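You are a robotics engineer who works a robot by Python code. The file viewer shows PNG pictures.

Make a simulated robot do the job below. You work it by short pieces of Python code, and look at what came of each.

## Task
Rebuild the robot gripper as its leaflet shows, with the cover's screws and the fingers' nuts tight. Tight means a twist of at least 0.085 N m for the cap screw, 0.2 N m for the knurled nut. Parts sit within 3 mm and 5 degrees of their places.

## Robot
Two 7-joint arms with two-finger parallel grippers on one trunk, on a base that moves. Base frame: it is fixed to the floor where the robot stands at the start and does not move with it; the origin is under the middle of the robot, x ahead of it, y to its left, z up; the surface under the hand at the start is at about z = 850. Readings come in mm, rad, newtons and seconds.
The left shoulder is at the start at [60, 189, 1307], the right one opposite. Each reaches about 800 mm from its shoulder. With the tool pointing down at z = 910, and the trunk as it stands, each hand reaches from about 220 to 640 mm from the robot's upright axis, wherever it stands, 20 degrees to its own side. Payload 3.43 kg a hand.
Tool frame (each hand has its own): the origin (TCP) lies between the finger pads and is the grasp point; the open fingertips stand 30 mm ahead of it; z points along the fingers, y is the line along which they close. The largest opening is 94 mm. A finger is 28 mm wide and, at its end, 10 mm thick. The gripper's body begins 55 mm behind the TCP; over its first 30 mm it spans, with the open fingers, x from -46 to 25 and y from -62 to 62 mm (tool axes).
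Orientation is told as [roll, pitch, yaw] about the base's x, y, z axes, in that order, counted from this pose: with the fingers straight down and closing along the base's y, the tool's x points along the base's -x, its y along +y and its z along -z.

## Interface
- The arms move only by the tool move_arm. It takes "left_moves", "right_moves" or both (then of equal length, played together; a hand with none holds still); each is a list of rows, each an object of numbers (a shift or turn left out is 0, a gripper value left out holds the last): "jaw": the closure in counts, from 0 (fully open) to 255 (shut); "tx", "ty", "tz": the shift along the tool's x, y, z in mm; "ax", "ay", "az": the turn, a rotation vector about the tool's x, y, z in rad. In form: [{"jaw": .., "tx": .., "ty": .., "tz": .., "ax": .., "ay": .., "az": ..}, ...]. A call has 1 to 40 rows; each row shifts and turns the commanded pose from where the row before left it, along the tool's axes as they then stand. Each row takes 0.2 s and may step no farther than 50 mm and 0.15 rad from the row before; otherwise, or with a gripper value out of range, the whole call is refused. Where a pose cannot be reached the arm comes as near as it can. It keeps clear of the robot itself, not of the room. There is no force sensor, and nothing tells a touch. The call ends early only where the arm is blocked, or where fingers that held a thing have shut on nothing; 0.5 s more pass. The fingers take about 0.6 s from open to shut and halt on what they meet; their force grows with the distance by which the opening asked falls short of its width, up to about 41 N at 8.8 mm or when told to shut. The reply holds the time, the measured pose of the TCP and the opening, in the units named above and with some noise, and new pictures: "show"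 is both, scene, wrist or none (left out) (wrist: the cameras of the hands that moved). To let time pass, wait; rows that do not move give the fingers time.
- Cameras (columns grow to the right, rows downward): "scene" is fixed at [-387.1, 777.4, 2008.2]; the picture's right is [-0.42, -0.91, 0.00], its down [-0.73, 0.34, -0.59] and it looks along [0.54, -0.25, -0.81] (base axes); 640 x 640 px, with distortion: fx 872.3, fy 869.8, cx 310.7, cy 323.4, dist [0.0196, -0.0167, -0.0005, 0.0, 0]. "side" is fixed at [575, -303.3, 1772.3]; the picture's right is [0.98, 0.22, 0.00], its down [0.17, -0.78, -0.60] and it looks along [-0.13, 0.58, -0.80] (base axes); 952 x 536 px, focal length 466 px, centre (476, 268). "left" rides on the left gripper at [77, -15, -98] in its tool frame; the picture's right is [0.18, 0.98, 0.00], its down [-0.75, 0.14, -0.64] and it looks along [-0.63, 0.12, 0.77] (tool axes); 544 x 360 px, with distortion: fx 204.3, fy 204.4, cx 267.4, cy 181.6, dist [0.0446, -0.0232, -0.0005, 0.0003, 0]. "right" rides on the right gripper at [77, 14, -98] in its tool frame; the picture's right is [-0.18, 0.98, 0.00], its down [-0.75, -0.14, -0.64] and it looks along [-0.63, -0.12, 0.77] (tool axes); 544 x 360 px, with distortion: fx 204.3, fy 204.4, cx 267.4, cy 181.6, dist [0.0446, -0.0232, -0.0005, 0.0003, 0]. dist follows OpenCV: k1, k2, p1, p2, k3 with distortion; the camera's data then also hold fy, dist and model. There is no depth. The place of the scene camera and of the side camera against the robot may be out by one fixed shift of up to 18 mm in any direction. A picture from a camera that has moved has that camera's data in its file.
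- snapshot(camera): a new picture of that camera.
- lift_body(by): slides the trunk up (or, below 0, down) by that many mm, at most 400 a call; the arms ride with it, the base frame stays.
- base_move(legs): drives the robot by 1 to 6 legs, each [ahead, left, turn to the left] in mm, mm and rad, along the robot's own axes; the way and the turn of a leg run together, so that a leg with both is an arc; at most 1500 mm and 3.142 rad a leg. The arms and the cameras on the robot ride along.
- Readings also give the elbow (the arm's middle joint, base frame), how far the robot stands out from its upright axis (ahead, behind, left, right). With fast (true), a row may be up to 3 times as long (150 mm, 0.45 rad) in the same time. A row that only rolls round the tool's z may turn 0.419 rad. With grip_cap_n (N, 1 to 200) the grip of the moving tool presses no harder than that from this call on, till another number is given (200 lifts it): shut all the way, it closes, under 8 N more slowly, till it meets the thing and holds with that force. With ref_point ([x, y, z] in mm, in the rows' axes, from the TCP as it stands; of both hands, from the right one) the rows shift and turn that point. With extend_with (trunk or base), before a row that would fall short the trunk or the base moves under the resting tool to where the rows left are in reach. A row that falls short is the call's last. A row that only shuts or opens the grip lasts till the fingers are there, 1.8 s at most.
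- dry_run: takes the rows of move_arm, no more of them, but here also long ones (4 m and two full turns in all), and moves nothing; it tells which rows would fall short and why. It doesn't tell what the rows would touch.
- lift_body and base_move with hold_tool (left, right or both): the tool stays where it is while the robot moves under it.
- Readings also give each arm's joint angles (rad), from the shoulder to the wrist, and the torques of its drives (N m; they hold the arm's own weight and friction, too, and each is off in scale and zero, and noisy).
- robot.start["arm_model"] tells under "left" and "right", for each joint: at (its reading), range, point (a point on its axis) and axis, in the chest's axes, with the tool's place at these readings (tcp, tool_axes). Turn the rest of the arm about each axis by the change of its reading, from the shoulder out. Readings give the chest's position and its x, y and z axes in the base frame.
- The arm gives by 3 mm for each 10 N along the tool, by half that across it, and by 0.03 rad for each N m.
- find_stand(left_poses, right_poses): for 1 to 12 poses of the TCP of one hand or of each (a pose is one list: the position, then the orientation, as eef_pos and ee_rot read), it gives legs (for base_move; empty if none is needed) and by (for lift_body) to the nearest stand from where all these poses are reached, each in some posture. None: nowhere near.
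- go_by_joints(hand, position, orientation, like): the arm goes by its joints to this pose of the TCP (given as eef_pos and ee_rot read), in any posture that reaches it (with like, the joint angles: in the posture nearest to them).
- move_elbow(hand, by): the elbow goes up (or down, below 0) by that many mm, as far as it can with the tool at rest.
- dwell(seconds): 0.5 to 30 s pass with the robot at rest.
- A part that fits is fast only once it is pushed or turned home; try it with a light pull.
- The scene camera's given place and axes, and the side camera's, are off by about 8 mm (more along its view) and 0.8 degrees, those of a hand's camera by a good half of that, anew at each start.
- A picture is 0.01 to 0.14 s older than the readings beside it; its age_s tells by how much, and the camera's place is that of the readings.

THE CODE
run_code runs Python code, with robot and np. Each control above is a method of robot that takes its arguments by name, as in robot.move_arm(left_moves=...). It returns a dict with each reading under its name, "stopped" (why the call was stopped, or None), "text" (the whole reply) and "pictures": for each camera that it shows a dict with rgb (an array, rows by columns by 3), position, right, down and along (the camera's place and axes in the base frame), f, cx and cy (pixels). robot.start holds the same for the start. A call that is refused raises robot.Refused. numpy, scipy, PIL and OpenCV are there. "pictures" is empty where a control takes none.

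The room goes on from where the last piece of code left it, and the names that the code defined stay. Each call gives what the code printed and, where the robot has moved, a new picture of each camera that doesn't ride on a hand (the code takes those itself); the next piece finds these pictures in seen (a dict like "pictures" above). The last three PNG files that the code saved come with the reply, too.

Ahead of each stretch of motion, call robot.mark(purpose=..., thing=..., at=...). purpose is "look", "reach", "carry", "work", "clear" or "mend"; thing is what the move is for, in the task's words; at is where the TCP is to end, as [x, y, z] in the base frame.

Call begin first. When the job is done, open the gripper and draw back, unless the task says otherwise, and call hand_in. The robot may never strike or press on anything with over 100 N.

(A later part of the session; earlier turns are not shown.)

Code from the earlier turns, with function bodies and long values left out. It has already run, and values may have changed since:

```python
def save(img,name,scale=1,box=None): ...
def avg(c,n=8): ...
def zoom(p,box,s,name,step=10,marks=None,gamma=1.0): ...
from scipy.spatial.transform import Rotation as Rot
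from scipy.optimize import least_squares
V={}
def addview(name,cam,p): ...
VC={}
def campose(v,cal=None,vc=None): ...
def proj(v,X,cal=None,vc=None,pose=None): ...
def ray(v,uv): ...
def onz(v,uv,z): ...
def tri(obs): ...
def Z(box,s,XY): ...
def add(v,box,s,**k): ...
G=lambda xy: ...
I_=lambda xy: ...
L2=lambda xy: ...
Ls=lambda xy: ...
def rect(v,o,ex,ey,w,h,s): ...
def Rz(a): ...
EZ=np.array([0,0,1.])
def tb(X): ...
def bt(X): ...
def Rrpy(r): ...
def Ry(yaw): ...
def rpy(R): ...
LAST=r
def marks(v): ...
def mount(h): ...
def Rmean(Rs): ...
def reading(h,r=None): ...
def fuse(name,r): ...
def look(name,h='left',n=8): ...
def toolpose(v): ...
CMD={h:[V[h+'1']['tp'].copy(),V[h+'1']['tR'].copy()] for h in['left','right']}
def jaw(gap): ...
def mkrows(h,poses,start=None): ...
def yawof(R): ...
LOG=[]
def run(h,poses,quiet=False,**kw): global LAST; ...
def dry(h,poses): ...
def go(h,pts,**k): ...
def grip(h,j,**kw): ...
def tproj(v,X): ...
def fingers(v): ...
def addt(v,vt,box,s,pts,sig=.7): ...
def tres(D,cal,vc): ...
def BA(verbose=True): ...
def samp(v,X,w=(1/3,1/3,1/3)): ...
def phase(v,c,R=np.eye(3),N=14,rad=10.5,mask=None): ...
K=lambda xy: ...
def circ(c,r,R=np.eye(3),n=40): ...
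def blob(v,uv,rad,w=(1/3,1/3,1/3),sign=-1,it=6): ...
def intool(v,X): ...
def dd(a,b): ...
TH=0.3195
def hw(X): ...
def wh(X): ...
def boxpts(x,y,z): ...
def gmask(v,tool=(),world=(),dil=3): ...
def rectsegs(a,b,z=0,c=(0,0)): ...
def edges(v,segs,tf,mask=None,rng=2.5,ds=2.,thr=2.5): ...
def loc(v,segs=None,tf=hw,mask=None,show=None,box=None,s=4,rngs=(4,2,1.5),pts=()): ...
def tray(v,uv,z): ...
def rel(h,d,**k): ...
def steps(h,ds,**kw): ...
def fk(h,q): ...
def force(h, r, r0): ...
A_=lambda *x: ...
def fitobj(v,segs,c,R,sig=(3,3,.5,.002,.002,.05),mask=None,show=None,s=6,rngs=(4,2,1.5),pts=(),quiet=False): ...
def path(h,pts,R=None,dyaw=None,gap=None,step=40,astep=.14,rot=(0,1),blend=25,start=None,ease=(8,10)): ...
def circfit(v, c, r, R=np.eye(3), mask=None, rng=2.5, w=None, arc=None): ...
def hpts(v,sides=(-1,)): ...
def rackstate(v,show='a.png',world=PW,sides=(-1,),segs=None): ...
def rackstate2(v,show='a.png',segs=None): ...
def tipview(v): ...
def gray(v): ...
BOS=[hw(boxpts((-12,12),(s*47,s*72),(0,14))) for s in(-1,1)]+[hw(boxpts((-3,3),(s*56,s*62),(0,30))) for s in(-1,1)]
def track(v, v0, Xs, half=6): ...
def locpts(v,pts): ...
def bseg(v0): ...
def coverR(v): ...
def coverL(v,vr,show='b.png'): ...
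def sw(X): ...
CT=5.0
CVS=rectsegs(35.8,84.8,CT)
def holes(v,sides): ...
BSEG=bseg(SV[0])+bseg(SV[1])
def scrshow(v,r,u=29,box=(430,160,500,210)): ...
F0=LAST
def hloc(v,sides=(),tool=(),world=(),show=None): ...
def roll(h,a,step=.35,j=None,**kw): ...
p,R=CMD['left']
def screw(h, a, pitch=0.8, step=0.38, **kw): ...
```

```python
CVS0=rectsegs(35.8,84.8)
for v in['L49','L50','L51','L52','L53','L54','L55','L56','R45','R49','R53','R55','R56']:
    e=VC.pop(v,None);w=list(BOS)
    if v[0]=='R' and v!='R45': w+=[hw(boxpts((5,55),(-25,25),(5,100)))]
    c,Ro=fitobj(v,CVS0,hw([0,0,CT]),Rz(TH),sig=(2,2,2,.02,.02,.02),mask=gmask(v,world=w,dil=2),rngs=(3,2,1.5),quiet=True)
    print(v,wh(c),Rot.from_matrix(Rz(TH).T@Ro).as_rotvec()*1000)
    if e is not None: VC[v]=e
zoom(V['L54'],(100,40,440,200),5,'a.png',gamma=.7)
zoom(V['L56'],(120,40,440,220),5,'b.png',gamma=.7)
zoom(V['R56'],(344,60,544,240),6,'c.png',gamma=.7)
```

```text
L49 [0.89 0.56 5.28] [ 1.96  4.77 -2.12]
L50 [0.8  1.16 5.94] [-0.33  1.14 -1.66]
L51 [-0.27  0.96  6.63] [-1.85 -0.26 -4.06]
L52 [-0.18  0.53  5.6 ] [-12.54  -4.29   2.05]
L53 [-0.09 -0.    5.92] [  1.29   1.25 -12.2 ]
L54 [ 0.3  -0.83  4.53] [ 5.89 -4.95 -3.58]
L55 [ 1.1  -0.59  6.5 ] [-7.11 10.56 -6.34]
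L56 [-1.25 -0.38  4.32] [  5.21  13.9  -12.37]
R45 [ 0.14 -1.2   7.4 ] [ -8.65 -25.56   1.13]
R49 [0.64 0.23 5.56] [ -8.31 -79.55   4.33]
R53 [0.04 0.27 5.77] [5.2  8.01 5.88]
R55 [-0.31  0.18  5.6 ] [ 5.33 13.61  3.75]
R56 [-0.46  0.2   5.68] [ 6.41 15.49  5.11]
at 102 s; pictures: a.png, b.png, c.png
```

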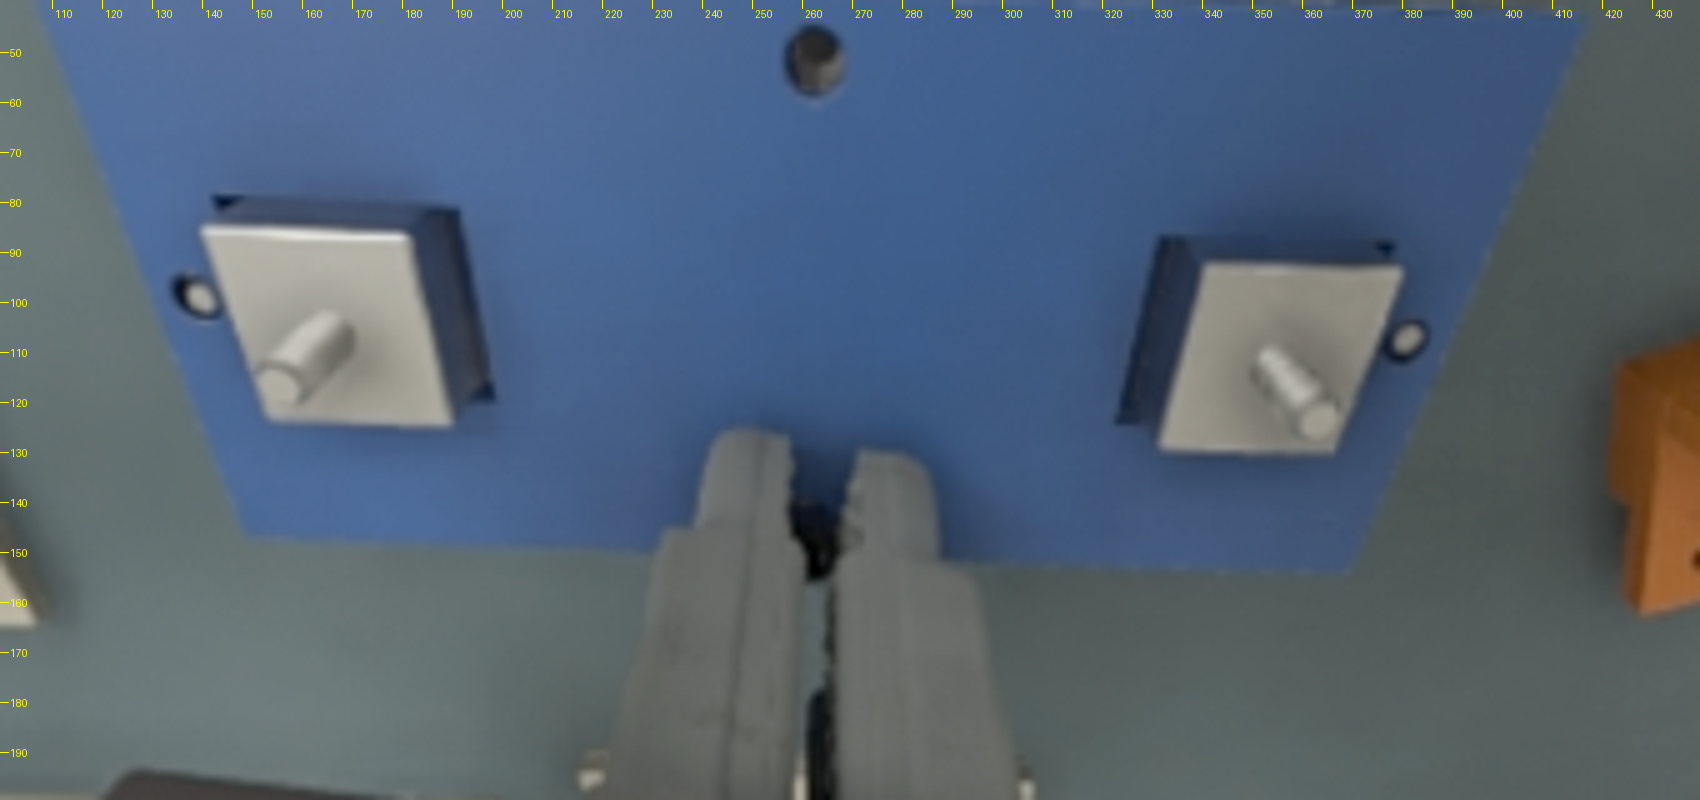

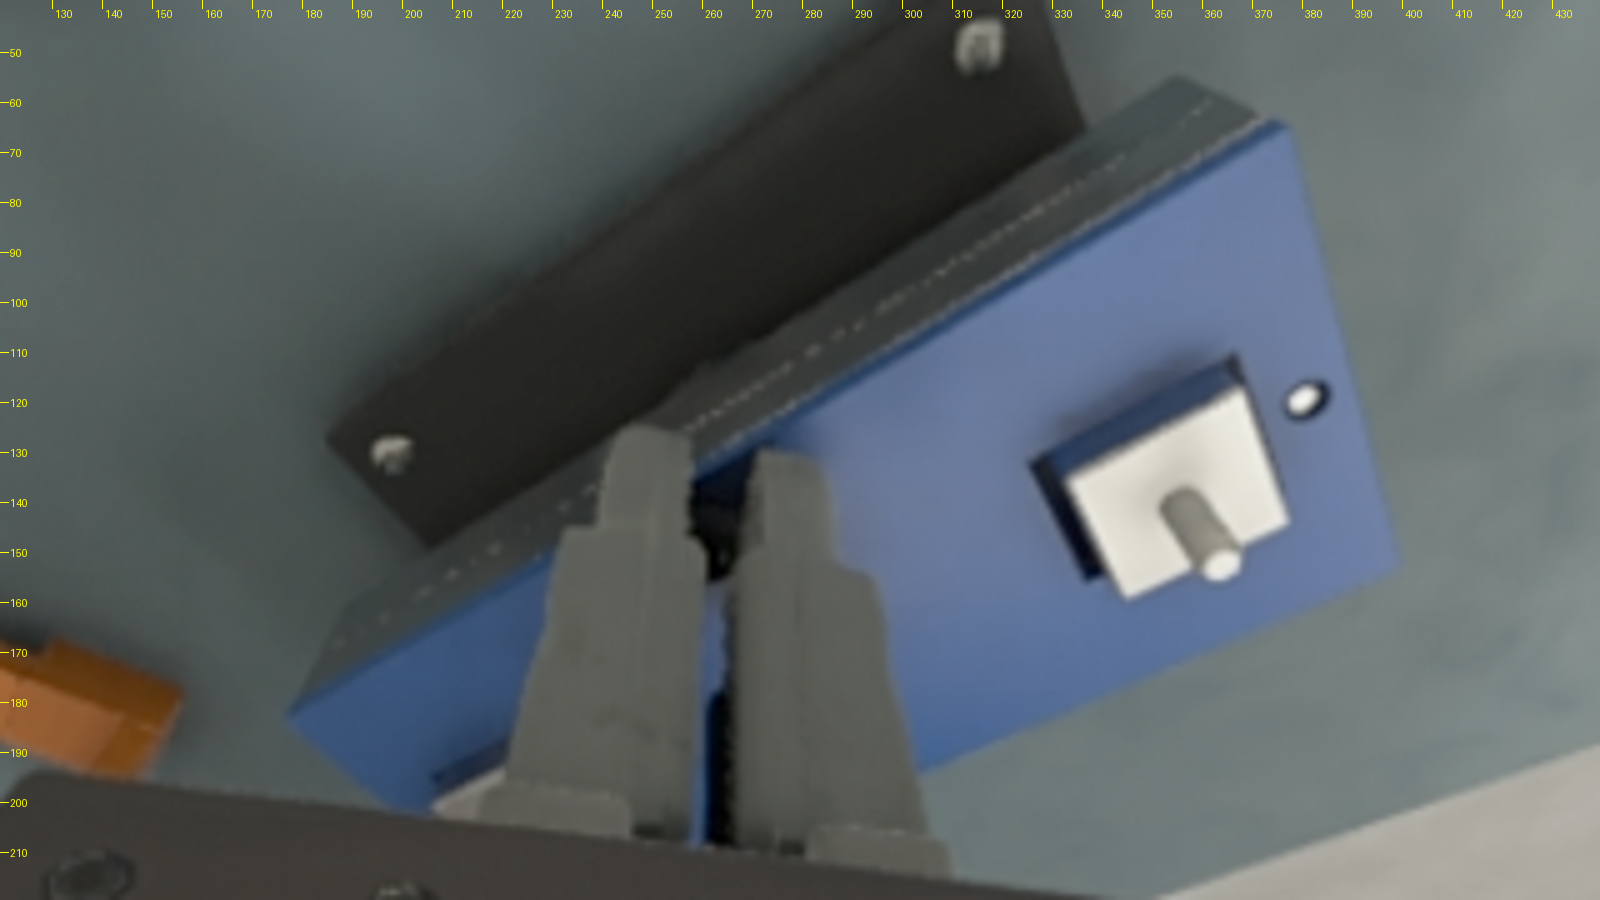

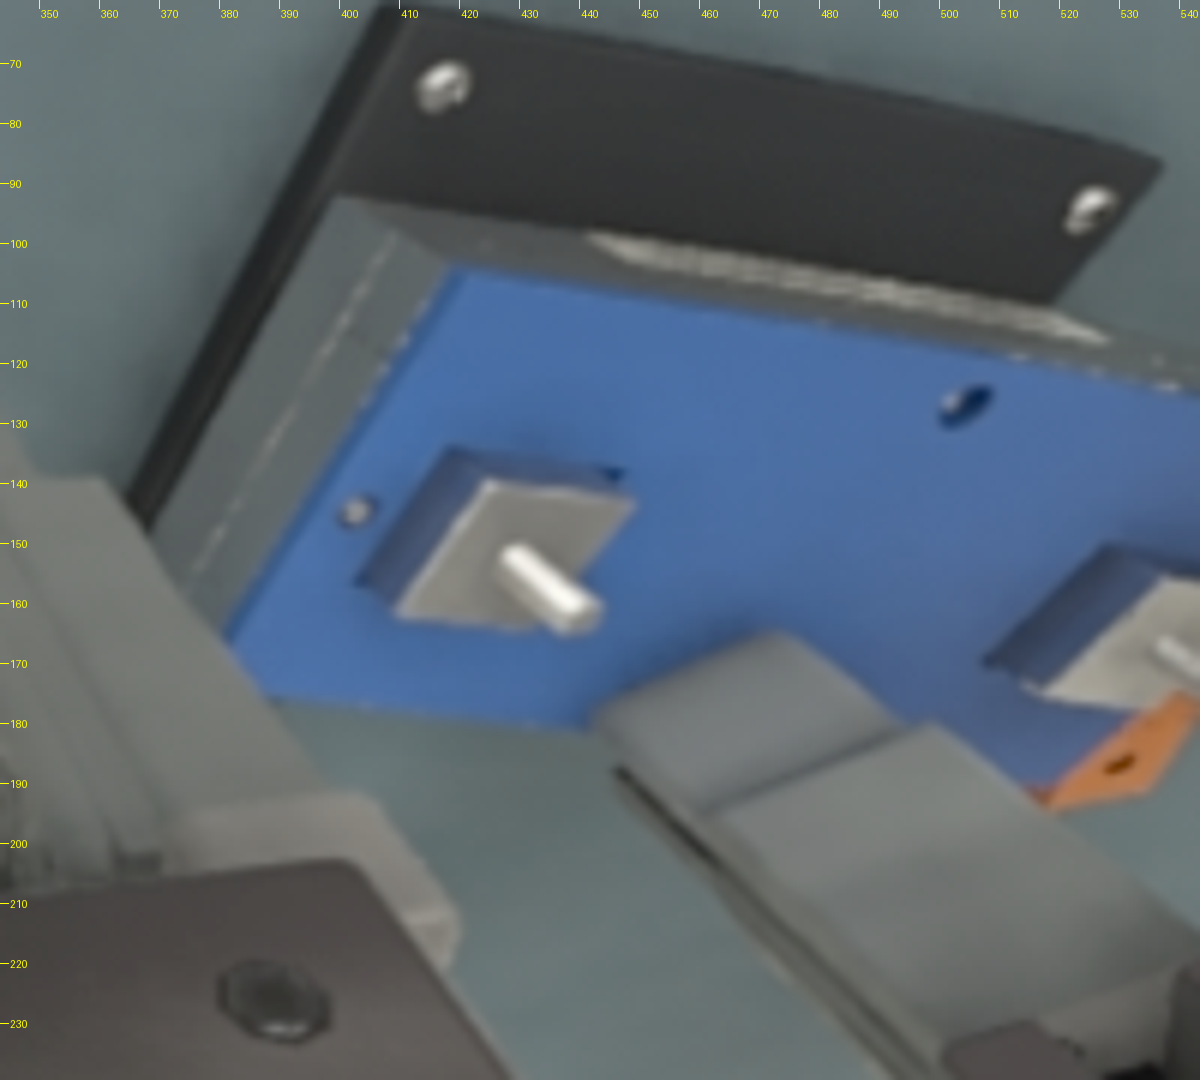

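```python
steps('left',[[0,0,1.5],[0,0,1.5]]);print(force('left',LAST,F0))
look('L57');look('R57','right')
a=zoom(V['R56'],(425,150,495,210),11,'a.png',gamma=.6);b=zoom(V['R57'],(425,150,495,210),11,'a.png',gamma=.6)
c=zoom(V['L56'],(230,115,300,175),11,'a.png',gamma=.5);d=zoom(V['L57'],(230,115,300,175),11,'a.png',gamma=.5)
save(np.vstack([np.hstack([a,b]),np.hstack([c,d])]),'a.png')
```

```text
t 102.7 cmd [345.36 264.86 952.52] err [ 0.44 -1.26 -1.32] [-1.62 -5.86  7.52] gap 8.2 q7 -2.745 tau [0.27, -14.45, -7.1, -0.58, -0.01, 0.2, -0.03] chest z 1301.1
[-0.48 -1.52 -7.85]
L57 cam-derived [343.85 261.88 950.27] [  -0.35    4.16 2707.38] eef [345.8 263.6 951.2] [  -1.    6. 2711.]
R57 cam-derived [382.15  56.43 986.6 ] [  4.45  -0.79 652.25] eef [384.3  56.6 986.3] [  5.  -3. 655.]
at 103 s; pictures: scene, side, a.png
```

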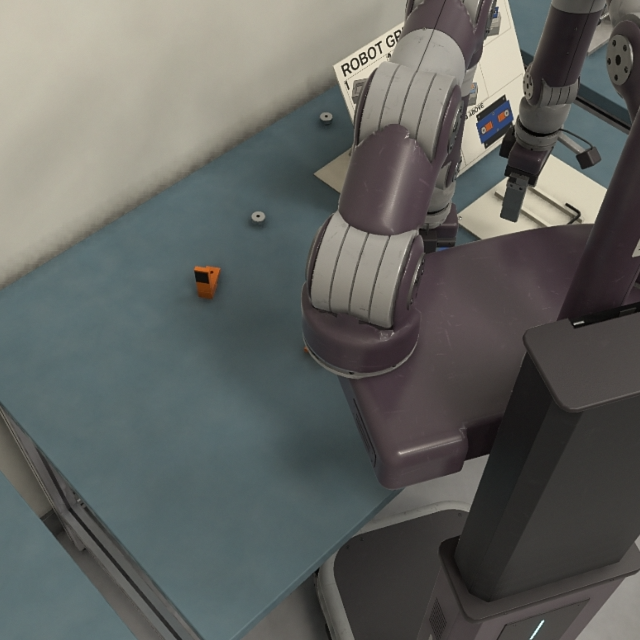

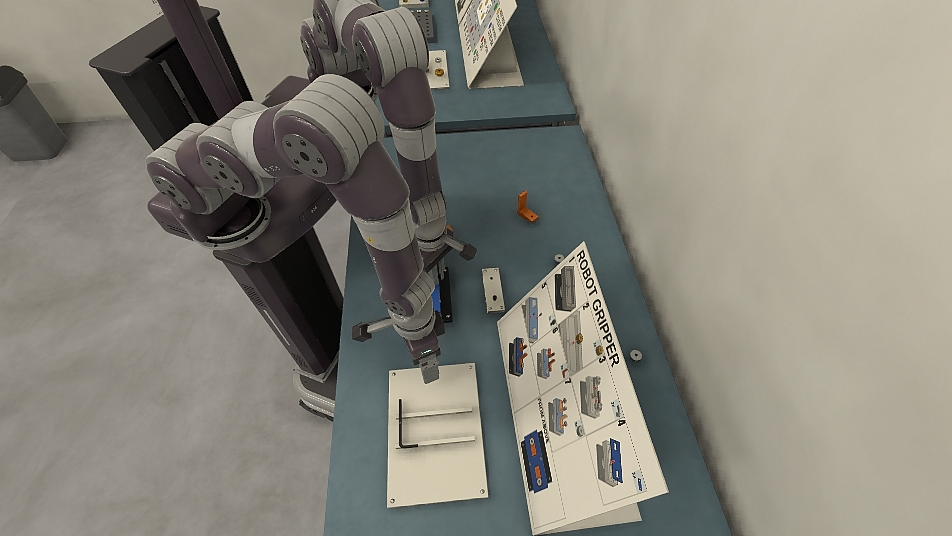

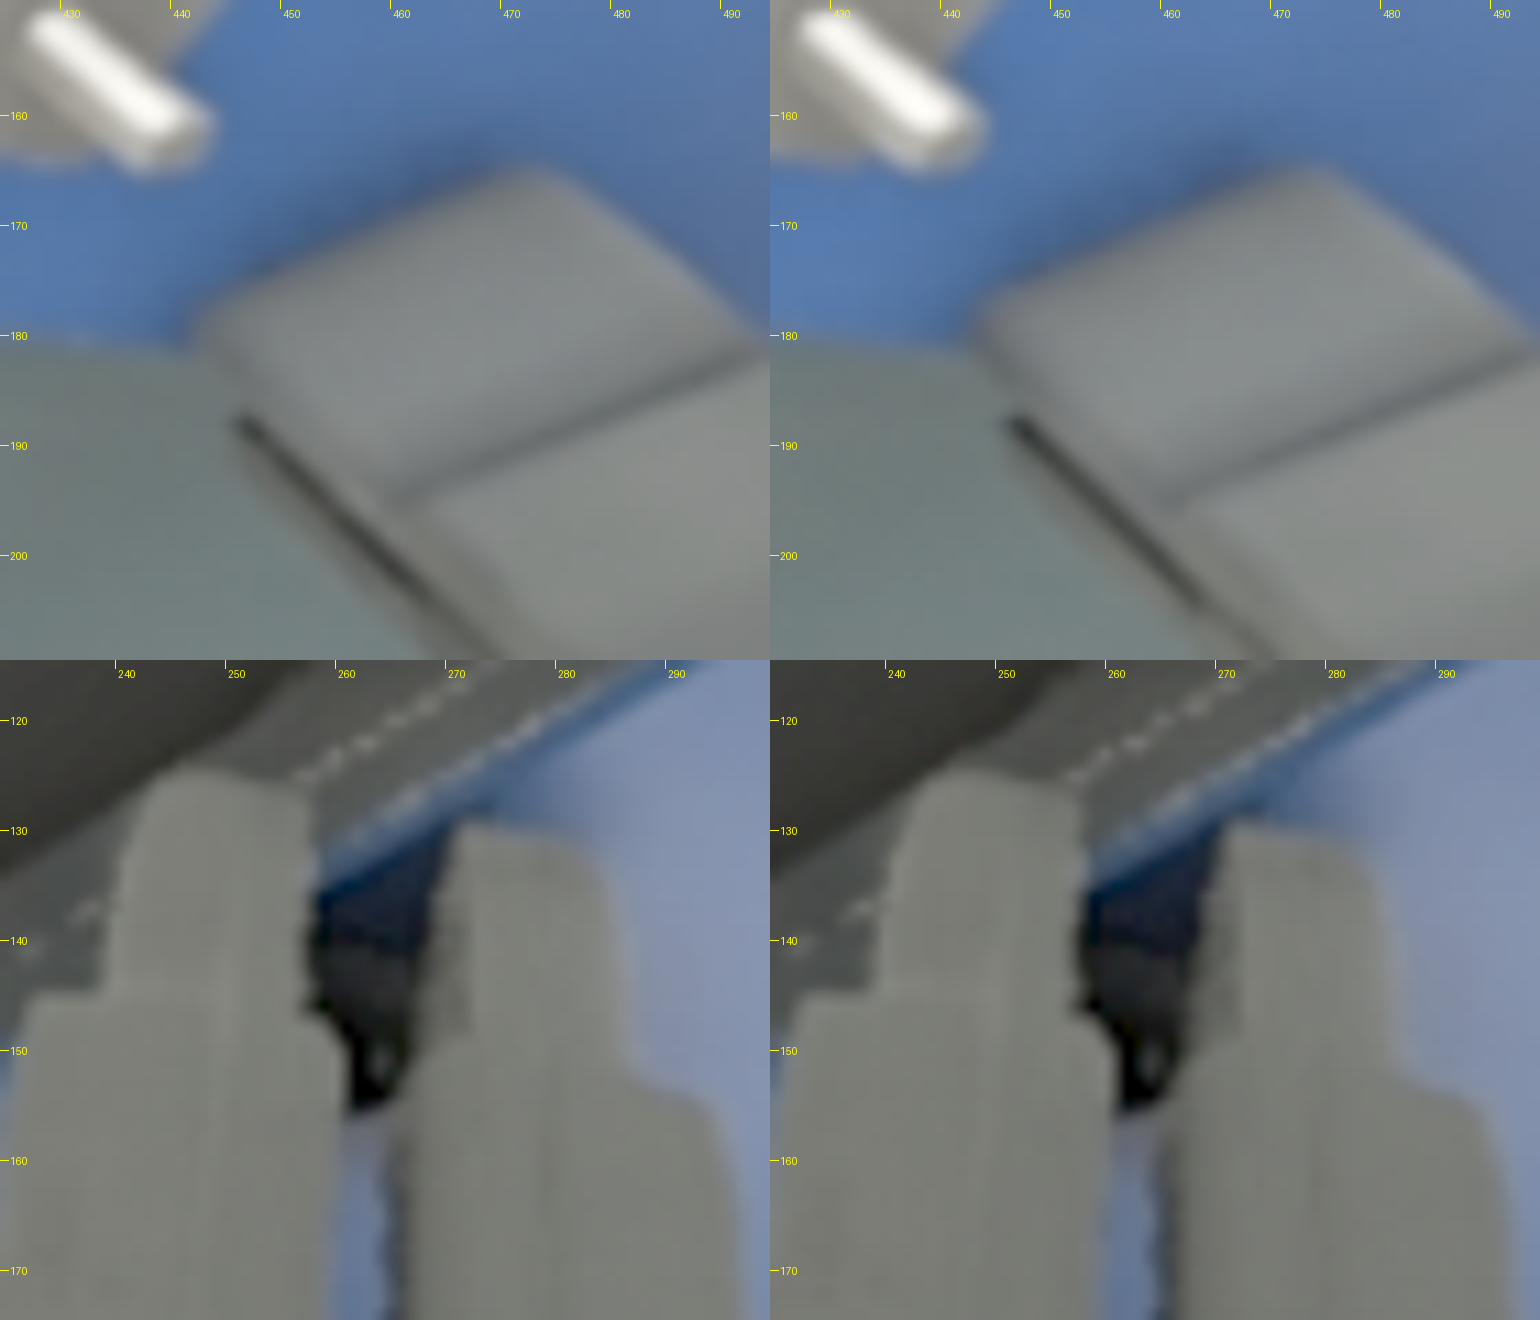

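```python
import inspect
print(CMD['left'][0], yawof(CMD['left'][1]))
print(LAST['text'])
print(LAST.keys())
```

```text
[345.36 264.86 952.52] 2.7034816339744836
t: 102.7
left_eef_pos: [345.8, 263.6, 951.2]
left_ee_rot: [-0.001, 0.006, 2.711]
left_finger_gap: 8.2
left_joint angles: [-0.641, 0.904, 0.304, 1.887, -0.047, 0.042, -2.745]
left_joint torques: [0.27, -14.45, -7.1, -0.58, -0.01, 0.2, -0.03]
left_elbow: [308.9, 298.2, 1423.6]
right_eef_pos: [384.3, 56.6, 986.3]
right_ee_rot: [0.005, -0.003, 0.655]
right_finger_gap: 79.9
right_joint angles: [0.066, 1.03, -0.157, 2.192, 0.037, 0.077, -0.899]
right_joint torques: [-0.17, -16.23, -7.02, -0.84, -0.02, -0.08, -0.01]
right_elbow: [326.5, 67.0, 1458.6]
left joints allow a turn about the tool's z of: [0.175, -6.283]
trunk travel left (down, up): [-876.0, 114.0]
robot x, y, heading: [20.9, 321.1, -0.141]
stands out: [449.0, 230.0, 279.0, 280.0]
chest position: [23.0, 318.7, 1301.1]
chest axes: [[0.99, -0.141, -0.0022], [0.141, 0.99, 0.0012], [0.002, -0.0015, 1.0]]
dict_keys(['stopped', 'text', 't', 'left_eef_pos', 'left_ee_rot', 'left_finger_gap', 'left_joint angles', 'left_joint torques', 'left_elbow', 'right_eef_pos', 'right_ee_rot', 'right_finger_gap', 'right_joint angles', 'right_joint torques', 'right_elbow', "left joints allow a turn about the tool's z of", 'trunk travel left (down, up)', 'robot x, y, heading', 'stands out', 'chest position', 'chest axes', 'pictures'])
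at 103 s; pictures: none, as the robot has not moved
```

```python
robot.mark(purpose="work",thing="cap screw",at=[345.4,264.9,949.5])
p,R=CMD['left']
run('left',[(p-EZ*2.3,R,None)])
grip('left',jaw(17))
roll('left',5.236,step=.41)
look('L58');look('R58','right')
scrshow('L58','R58')
```

```text
t 103.1 cmd [345.36 264.86 950.22] err [ 0.44 -1.26  0.98] [-1.62 -5.86  7.52] gap 8.1 q7 -2.744 tau [0.21, -12.61, -6.25, -1.2, 0.02, 0.11, -0.02] chest z 1301.4
t 103.7 cmd [345.36 264.86 950.22] err [ 0.84 -0.76  1.28] [-0.78 -4.05  7.52] gap 17.2 q7 -2.749 tau [-0.28, -12.85, -5.78, -1.1, -0.06, -0.08, 0.0] chest z 1301.4
t 106.9 cmd [345.36 264.86 950.22] err [ 1.64 -1.16 -0.12] [-4.98 -0.44  6.7 ] gap 17.2 q7 2.251 tau [0.23, -12.85, -5.67, -0.8, 0.1, -0.14, -0.01] chest z 1303.3
L58 cam-derived [345.37 263.77 950.91] [   0.61    6.47 1664.17] eef [347.  263.7 950.1] [   0.    5. 1663.]
R58 cam-derived [381.79  56.89 986.91] [  3.75  -0.87 652.44] eef [383.7  56.2 987.3] [  3.  -3. 655.]
at 107 s; pictures: scene, side, a.png
```

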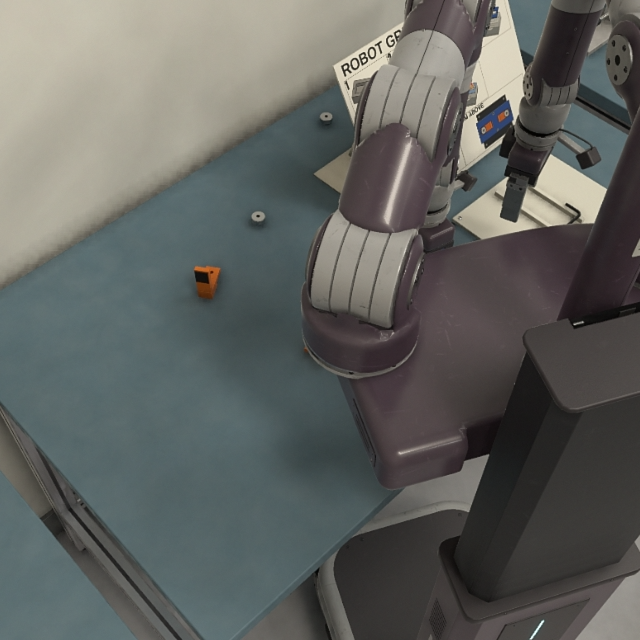

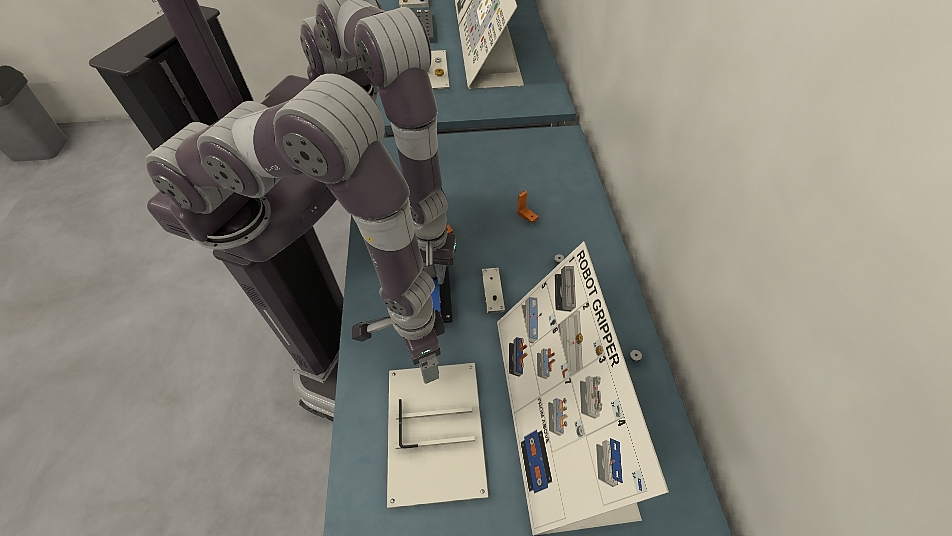

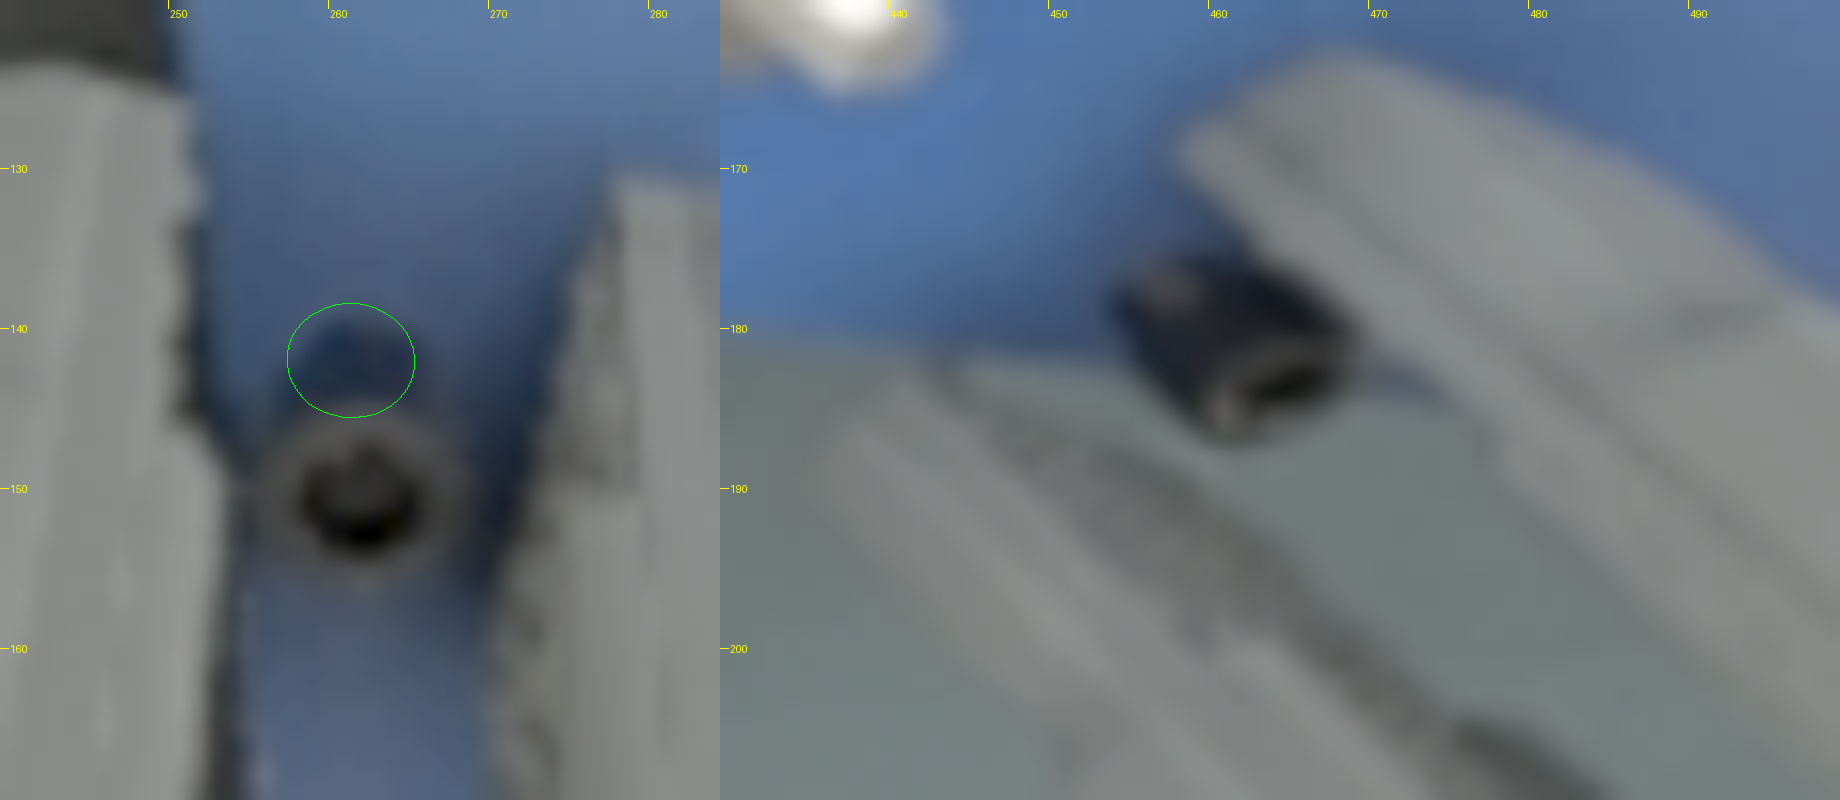

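```python
for z in (10,12,13,14,15,16): print(z,proj('L58',hw([29,0,z])),proj('R58',hw([29,0,z])))
def screwlog(h,a,pitch=.8,n=1):
    for i in range(n): screw(h,a/n,pitch)
p,R=CMD['left']
run('left',[(p-EZ*.7,R,None),(p-EZ*.7,R,255)])
screw('left',5.236)
print(force('left',LAST,F0))
look('L59');look('R59','right')
scrshow('L59','R59')
```

```text
10 [261.31 145.48] [459.82 180.25]
12 [261.26 146.88] [461.22 181.49]
13 [261.24 147.59] [461.93 182.11]
14 [261.21 148.31] [462.64 182.75]
15 [261.19 149.04] [463.36 183.38]
16 [261.16 149.78] [464.09 184.02]
t 107.5 cmd [345.36 264.86 949.52] err [ 1.34 -1.96  0.08] [-4.98 -0.44  6.7 ] gap 8.4 q7 2.257 tau [-0.82, -12.1, -4.99, -0.11, 0.04, 0.32, -0.08] chest z 1303.5
t 111.3 cmd [345.36 264.86 948.86] err [ 0.44 -2.26 -1.26] [-4.05  0.78  6.52] gap 8.3 q7 -2.845 tau [0.23, -11.7, -6.2, -1.27, -0.02, 0.2, -0.01] chest z 1303.6
[-0.67 -0.51 -0.37]
L59 cam-derived [345.2  262.5  949.58] [   4.06   -1.56 2710.29] eef [345.8 262.6 947.6] [   4.    1. 2710.]
R59 cam-derived [381.79  56.61 986.72] [  4.03  -1.   652.22] eef [383.8  55.9 987.2] [  3.  -3. 655.]
at 111 s; pictures: scene, side, a.png
```

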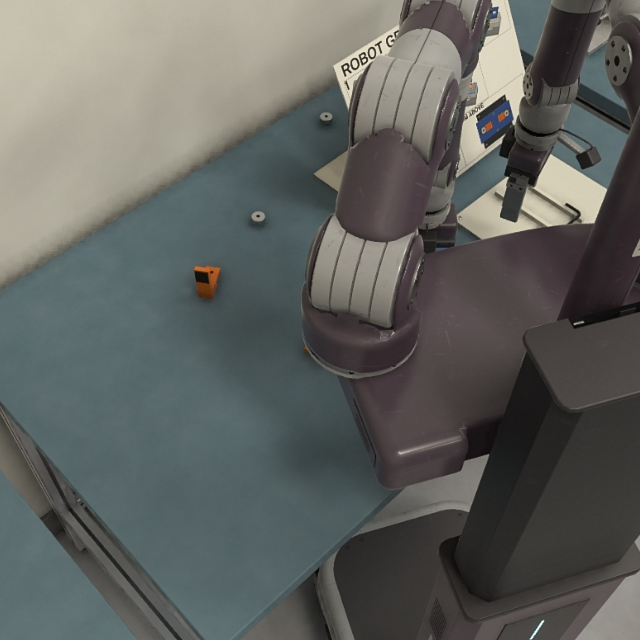

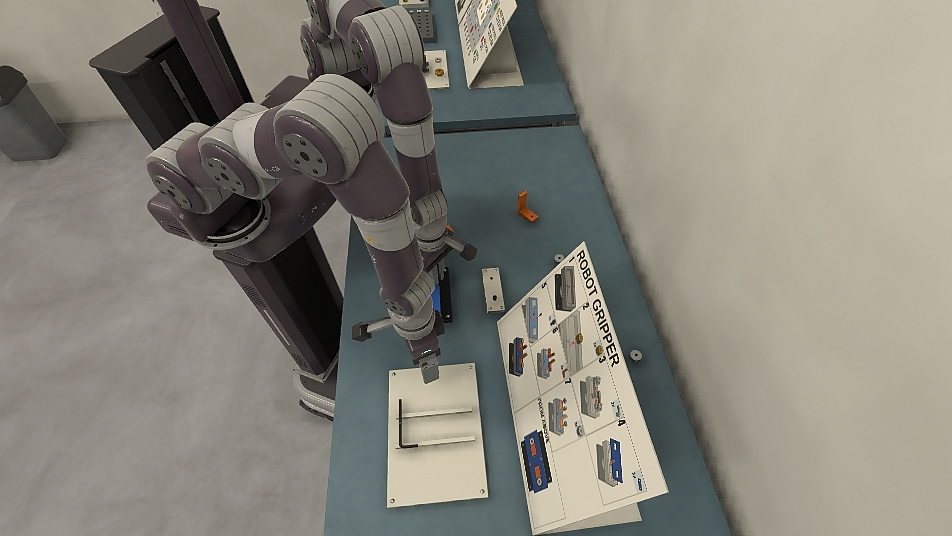

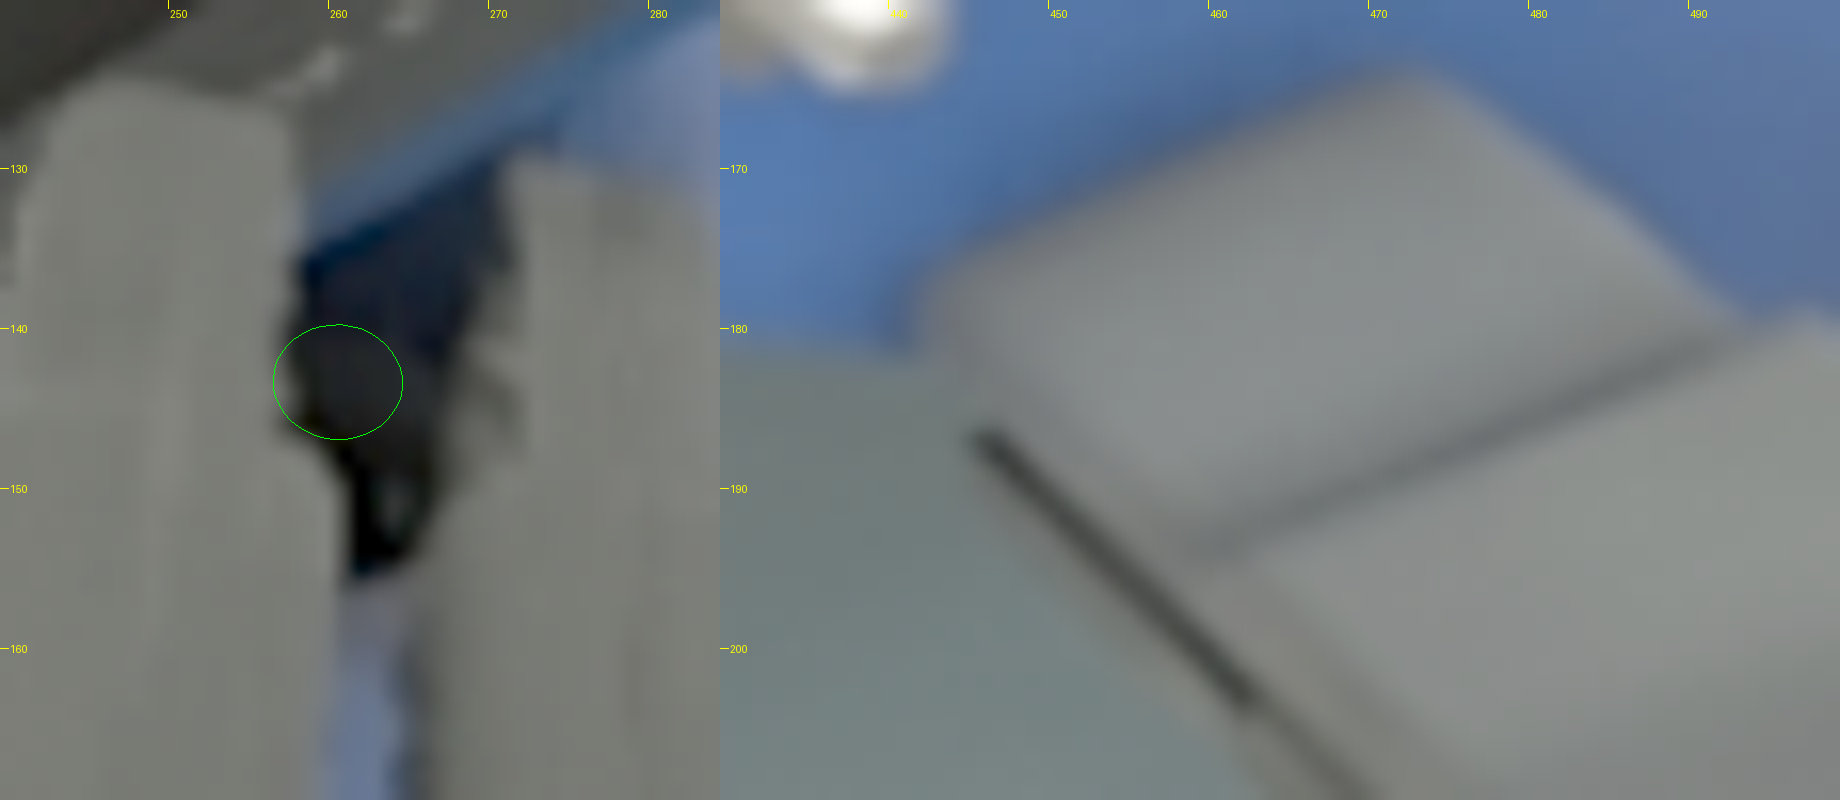

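```python
def back(h,a,gap,dz=0):
    p,R=CMD[h];n=int(np.ceil(abs(a)/.41))
    return run(h,[(p,R,jaw(gap))]+[(p,R@Rz(-a*k/n),None) for k in range(1,n+1)])
back('left',5.236,17)
look('L60');look('R60','right')
a=zoom(V['R58'],(440,165,480,195),18,'a.png',gamma=.6);b=zoom(V['R60'],(440,165,480,195),18,'a.png',gamma=.6)
c=zoom(V['L58'],(242,132,282,162),18,'a.png',gamma=.5);d=zoom(V['L60'],(242,132,282,162),18,'a.png',gamma=.5)
save(np.vstack([np.hstack([a,b]),np.hstack([c,d])]),'a.png')
```

```text
t 115.3 cmd [345.36 264.86 948.86] err [ 2.04 -0.36  1.74] [-5.71 -3.53  8.71] gap 17.2 q7 1.819 tau [-0.31, -12.24, -5.6, -0.61, -0.1, -0.1, 0.07] chest z 1303.5
L60 cam-derived [344.88 262.31 948.99] [  -2.13    8.88 1666.48] eef [347.4 264.5 950.6] [  -3.    6. 1665.]
R60 cam-derived [381.88  56.78 986.8 ] [  3.87  -0.73 652.25] eef [383.9  56.1 987.2] [  3.  -3. 655.]
at 115 s; pictures: scene, side, a.png
```

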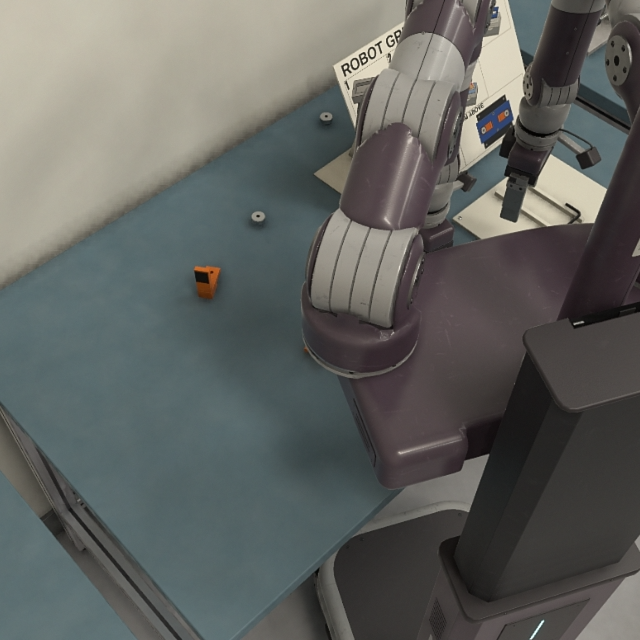

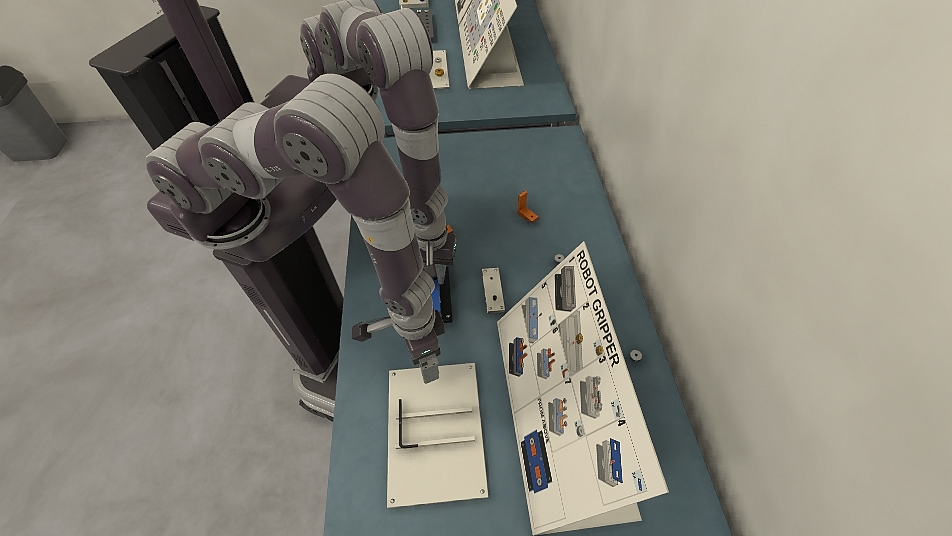

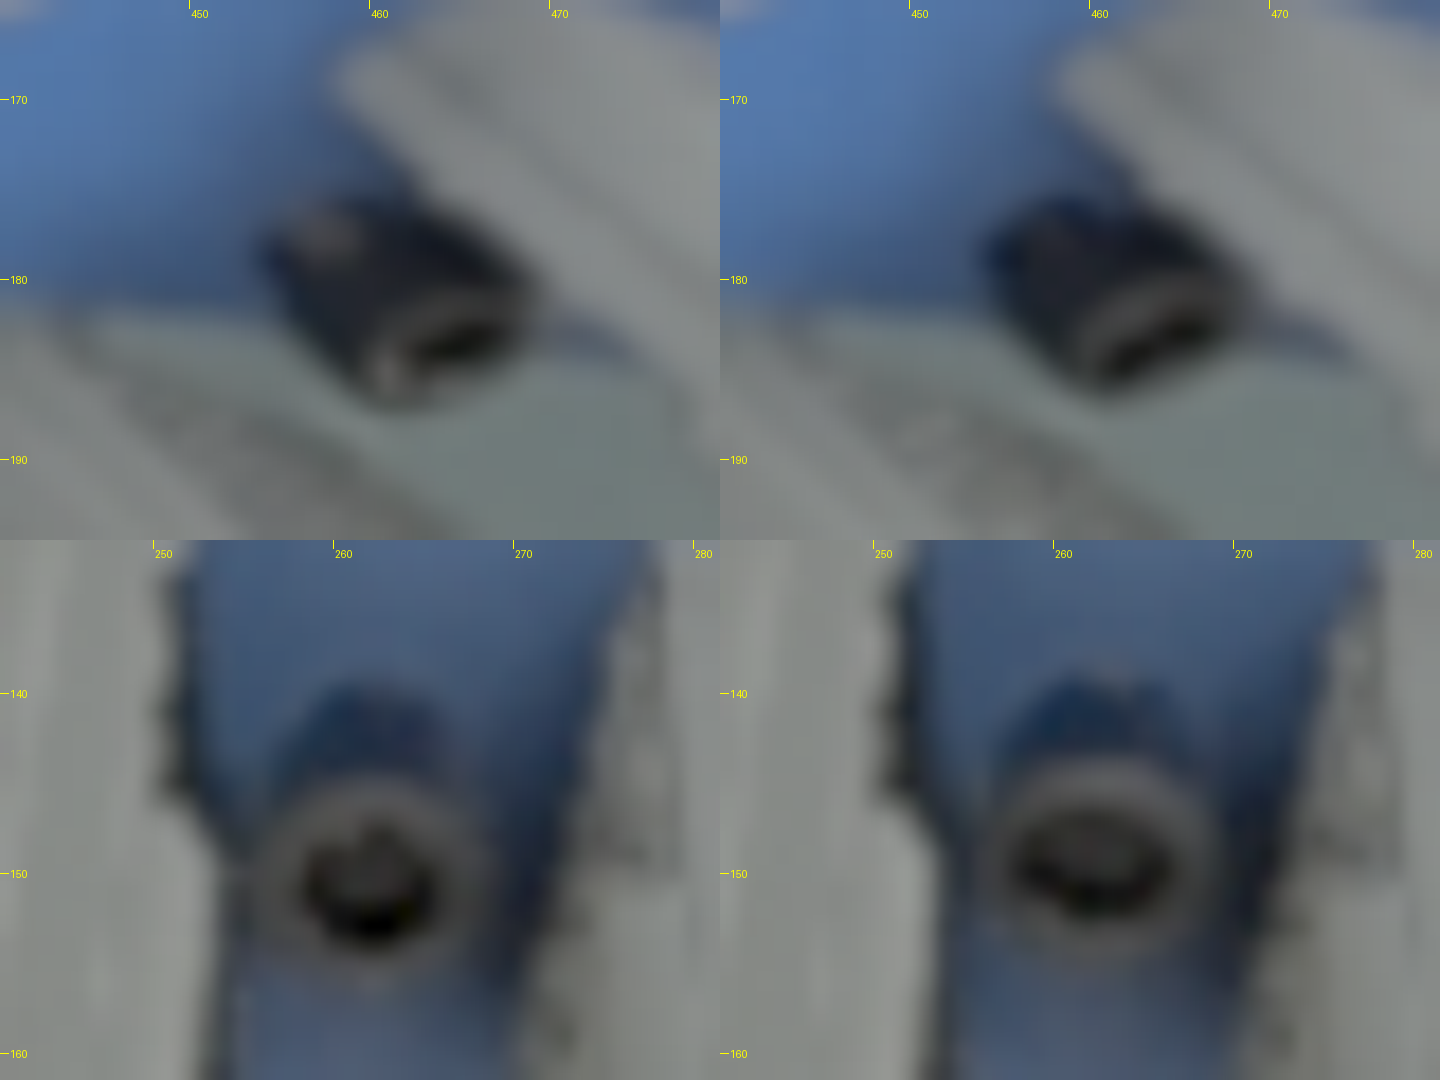

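```python
for l in LOG[-8:]: print(l[2]['left_joint angles'],l[2]['left_elbow'],l[2]["left joints allow a turn about the tool's z of"])
print([j['range'] for j in robot.start['arm_model']['left']['joints']] if 'joints' in robot.start['arm_model']['left'] else robot.start['arm_model']['left'])
p,R=CMD['left']
print(dry('left',[(p,R@Rz(5.236*k/14),None) for k in range(1,15)]))
```

```text
[-0.641, 0.906, 0.304, 1.883, -0.056, 0.042, -2.742] [308.9, 298.2, 1423.6] [2.967, -6.283]
[-0.641, 0.904, 0.304, 1.887, -0.047, 0.042, -2.745] [308.9, 298.2, 1423.6] [0.175, -6.283]
[-0.641, 0.906, 0.304, 1.885, -0.051, 0.042, -2.744] [308.9, 298.2, 1423.6] [0.175, -6.283]
[-0.639, 0.906, 0.302, 1.885, -0.045, 0.045, -2.749] [308.9, 298.2, 1423.6] [0.175, -6.283]
[-0.634, 0.983, 0.161, 1.97, 0.187, 0.021, 2.251] [314.8, 296.5, 1427.2] [6.283, -3.316]
[-0.637, 0.986, 0.157, 1.972, 0.185, 0.017, 2.257] [313.6, 296.3, 1423.1] [5.411, -3.316]
[-0.635, 0.735, 0.628, 1.667, 0.049, 0.108, -2.845] [297.9, 312.1, 1417.5] [0.175, -6.283]
[-0.634, 1.047, 0.042, 2.039, 0.621, 0.005, 1.819] [316.7, 292.4, 1428.0] [5.411, -3.316]
{'at': [0.76149, 0.51051, 0.01588, 1.90223, -0.00052, 0.71244, -0.76114], 'range': [[-2.25147, 2.25147], [-0.31416, 2.70526], [-0.45379, 1.65806], [0.03491, 2.56563], [-2.86234, 2.86234], [-2.00713, 0.95993], [-3.00197, 3.00197]], 'point': [[58.5, 187.1, -99.3], [58.4, 186.9, 0.7], [114.4, 240.3, 139.4], [193.7, 315.8, 259.4], [253.7, 373.0, 216.8], [341.0, 456.2, 77.9], [341.1, 456.4, 7.9]], 'axis': [[-0.0012, -0.0014, 1.0], [-0.69, 0.7238, 0.0002], [-0.69, 0.7238, 0.0002], [-0.69, 0.7238, 0.0002], [-0.4743, -0.4523, 0.7553], [-0.6897, 0.7241, 0.0005], [-0.0014, -0.002, 1.0]], 'slides': [False, False, False, False, False, False, False], 'tcp': [341.2, 456.7, -127.1], 'tool_axes':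 [[-1.0, 0.0, -0.0014], [0.0, 1.0, 0.002], [0.0014, 0.002, -1.0]]}
every row is in reach
None
at 115 s; pictures: scene, side
```

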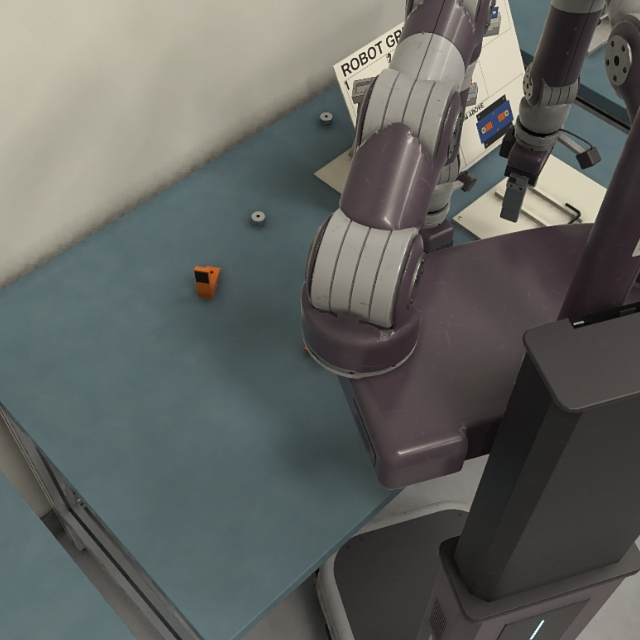

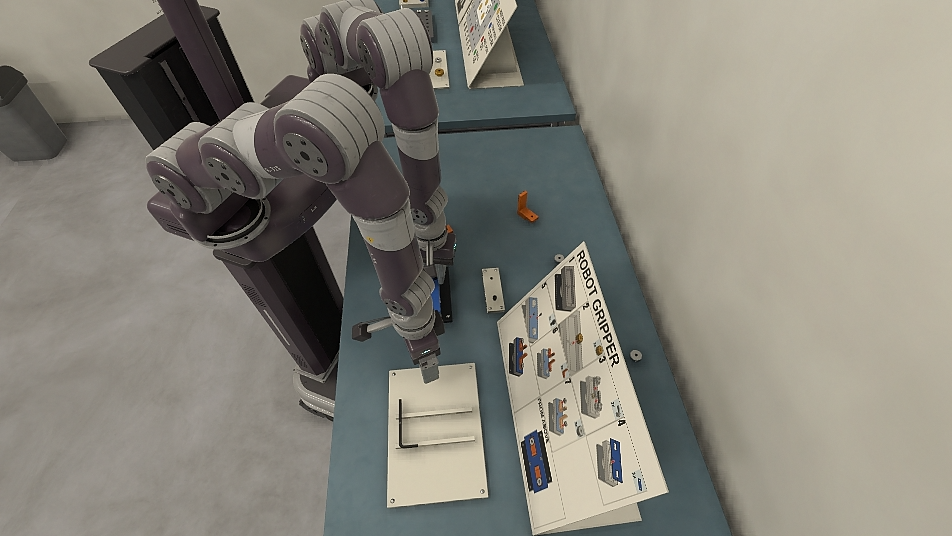

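```python
def hd(vs,ls,box=(440,165,480,195)):
    a=[zoom(V[v],box,14,'a.png',gamma=.6) for v in vs];c=[zoom(V[v],(242,132,282,162),14,'a.png',gamma=.5) for v in ls]
    save(np.vstack([np.hstack(a),np.hstack(c)]),'a.png')
grip('left',255)
screw('left',5.236,pitch=1.0)
print(force('left',LAST,F0))
back('left',6.283,17)
print(LAST['left_joint angles'])
look('L61');look('R61','right')
hd(['R58','R60','R61'],['L58','L60','L61'])
```

```text
t 115.8 cmd [345.36 264.86 948.86] err [ 1.54 -0.56  1.34] [-5.89 -1.53  8.71] gap 8.3 q7 1.82 tau [0.11, -12.61, -5.24, -0.45, 0.02, 0.14, 0.02] chest z 1303.5
t 119.6 cmd [345.36 264.86 948.02] err [-0.66 -1.76  1.08] [-3.63  1.68  8.52] gap 8.3 q7 -2.824 tau [0.62, -10.84, -6.24, -1.05, -0.21, -0.29, -0.17] chest z 1304.0
[-2.67 -0.13  3.3 ]
t 123.8 cmd [345.36 264.86 948.02] err [ 0.84 -0.26  1.08] [-3.9  -3.72 18.7 ] gap 17.5 q7 2.068 tau [-0.63, -11.12, -5.09, -0.43, 0.04, 0.48, 0.05] chest z 1299.7
[-0.635, 1.136, -0.143, 2.14, 1.431, 0.0, 2.068]
L61 cam-derived [346.49 263.02 948.49] [   2.97    5.95 2723.08] eef [346.2 264.6 949.1] [   2.    5. 2722.]
R61 cam-derived [381.78  56.88 986.9 ] [  3.82  -0.72 652.25] eef [383.7  56.2 987.3] [  3.  -3. 655.]
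at 124 s; pictures: scene, side, a.png
```

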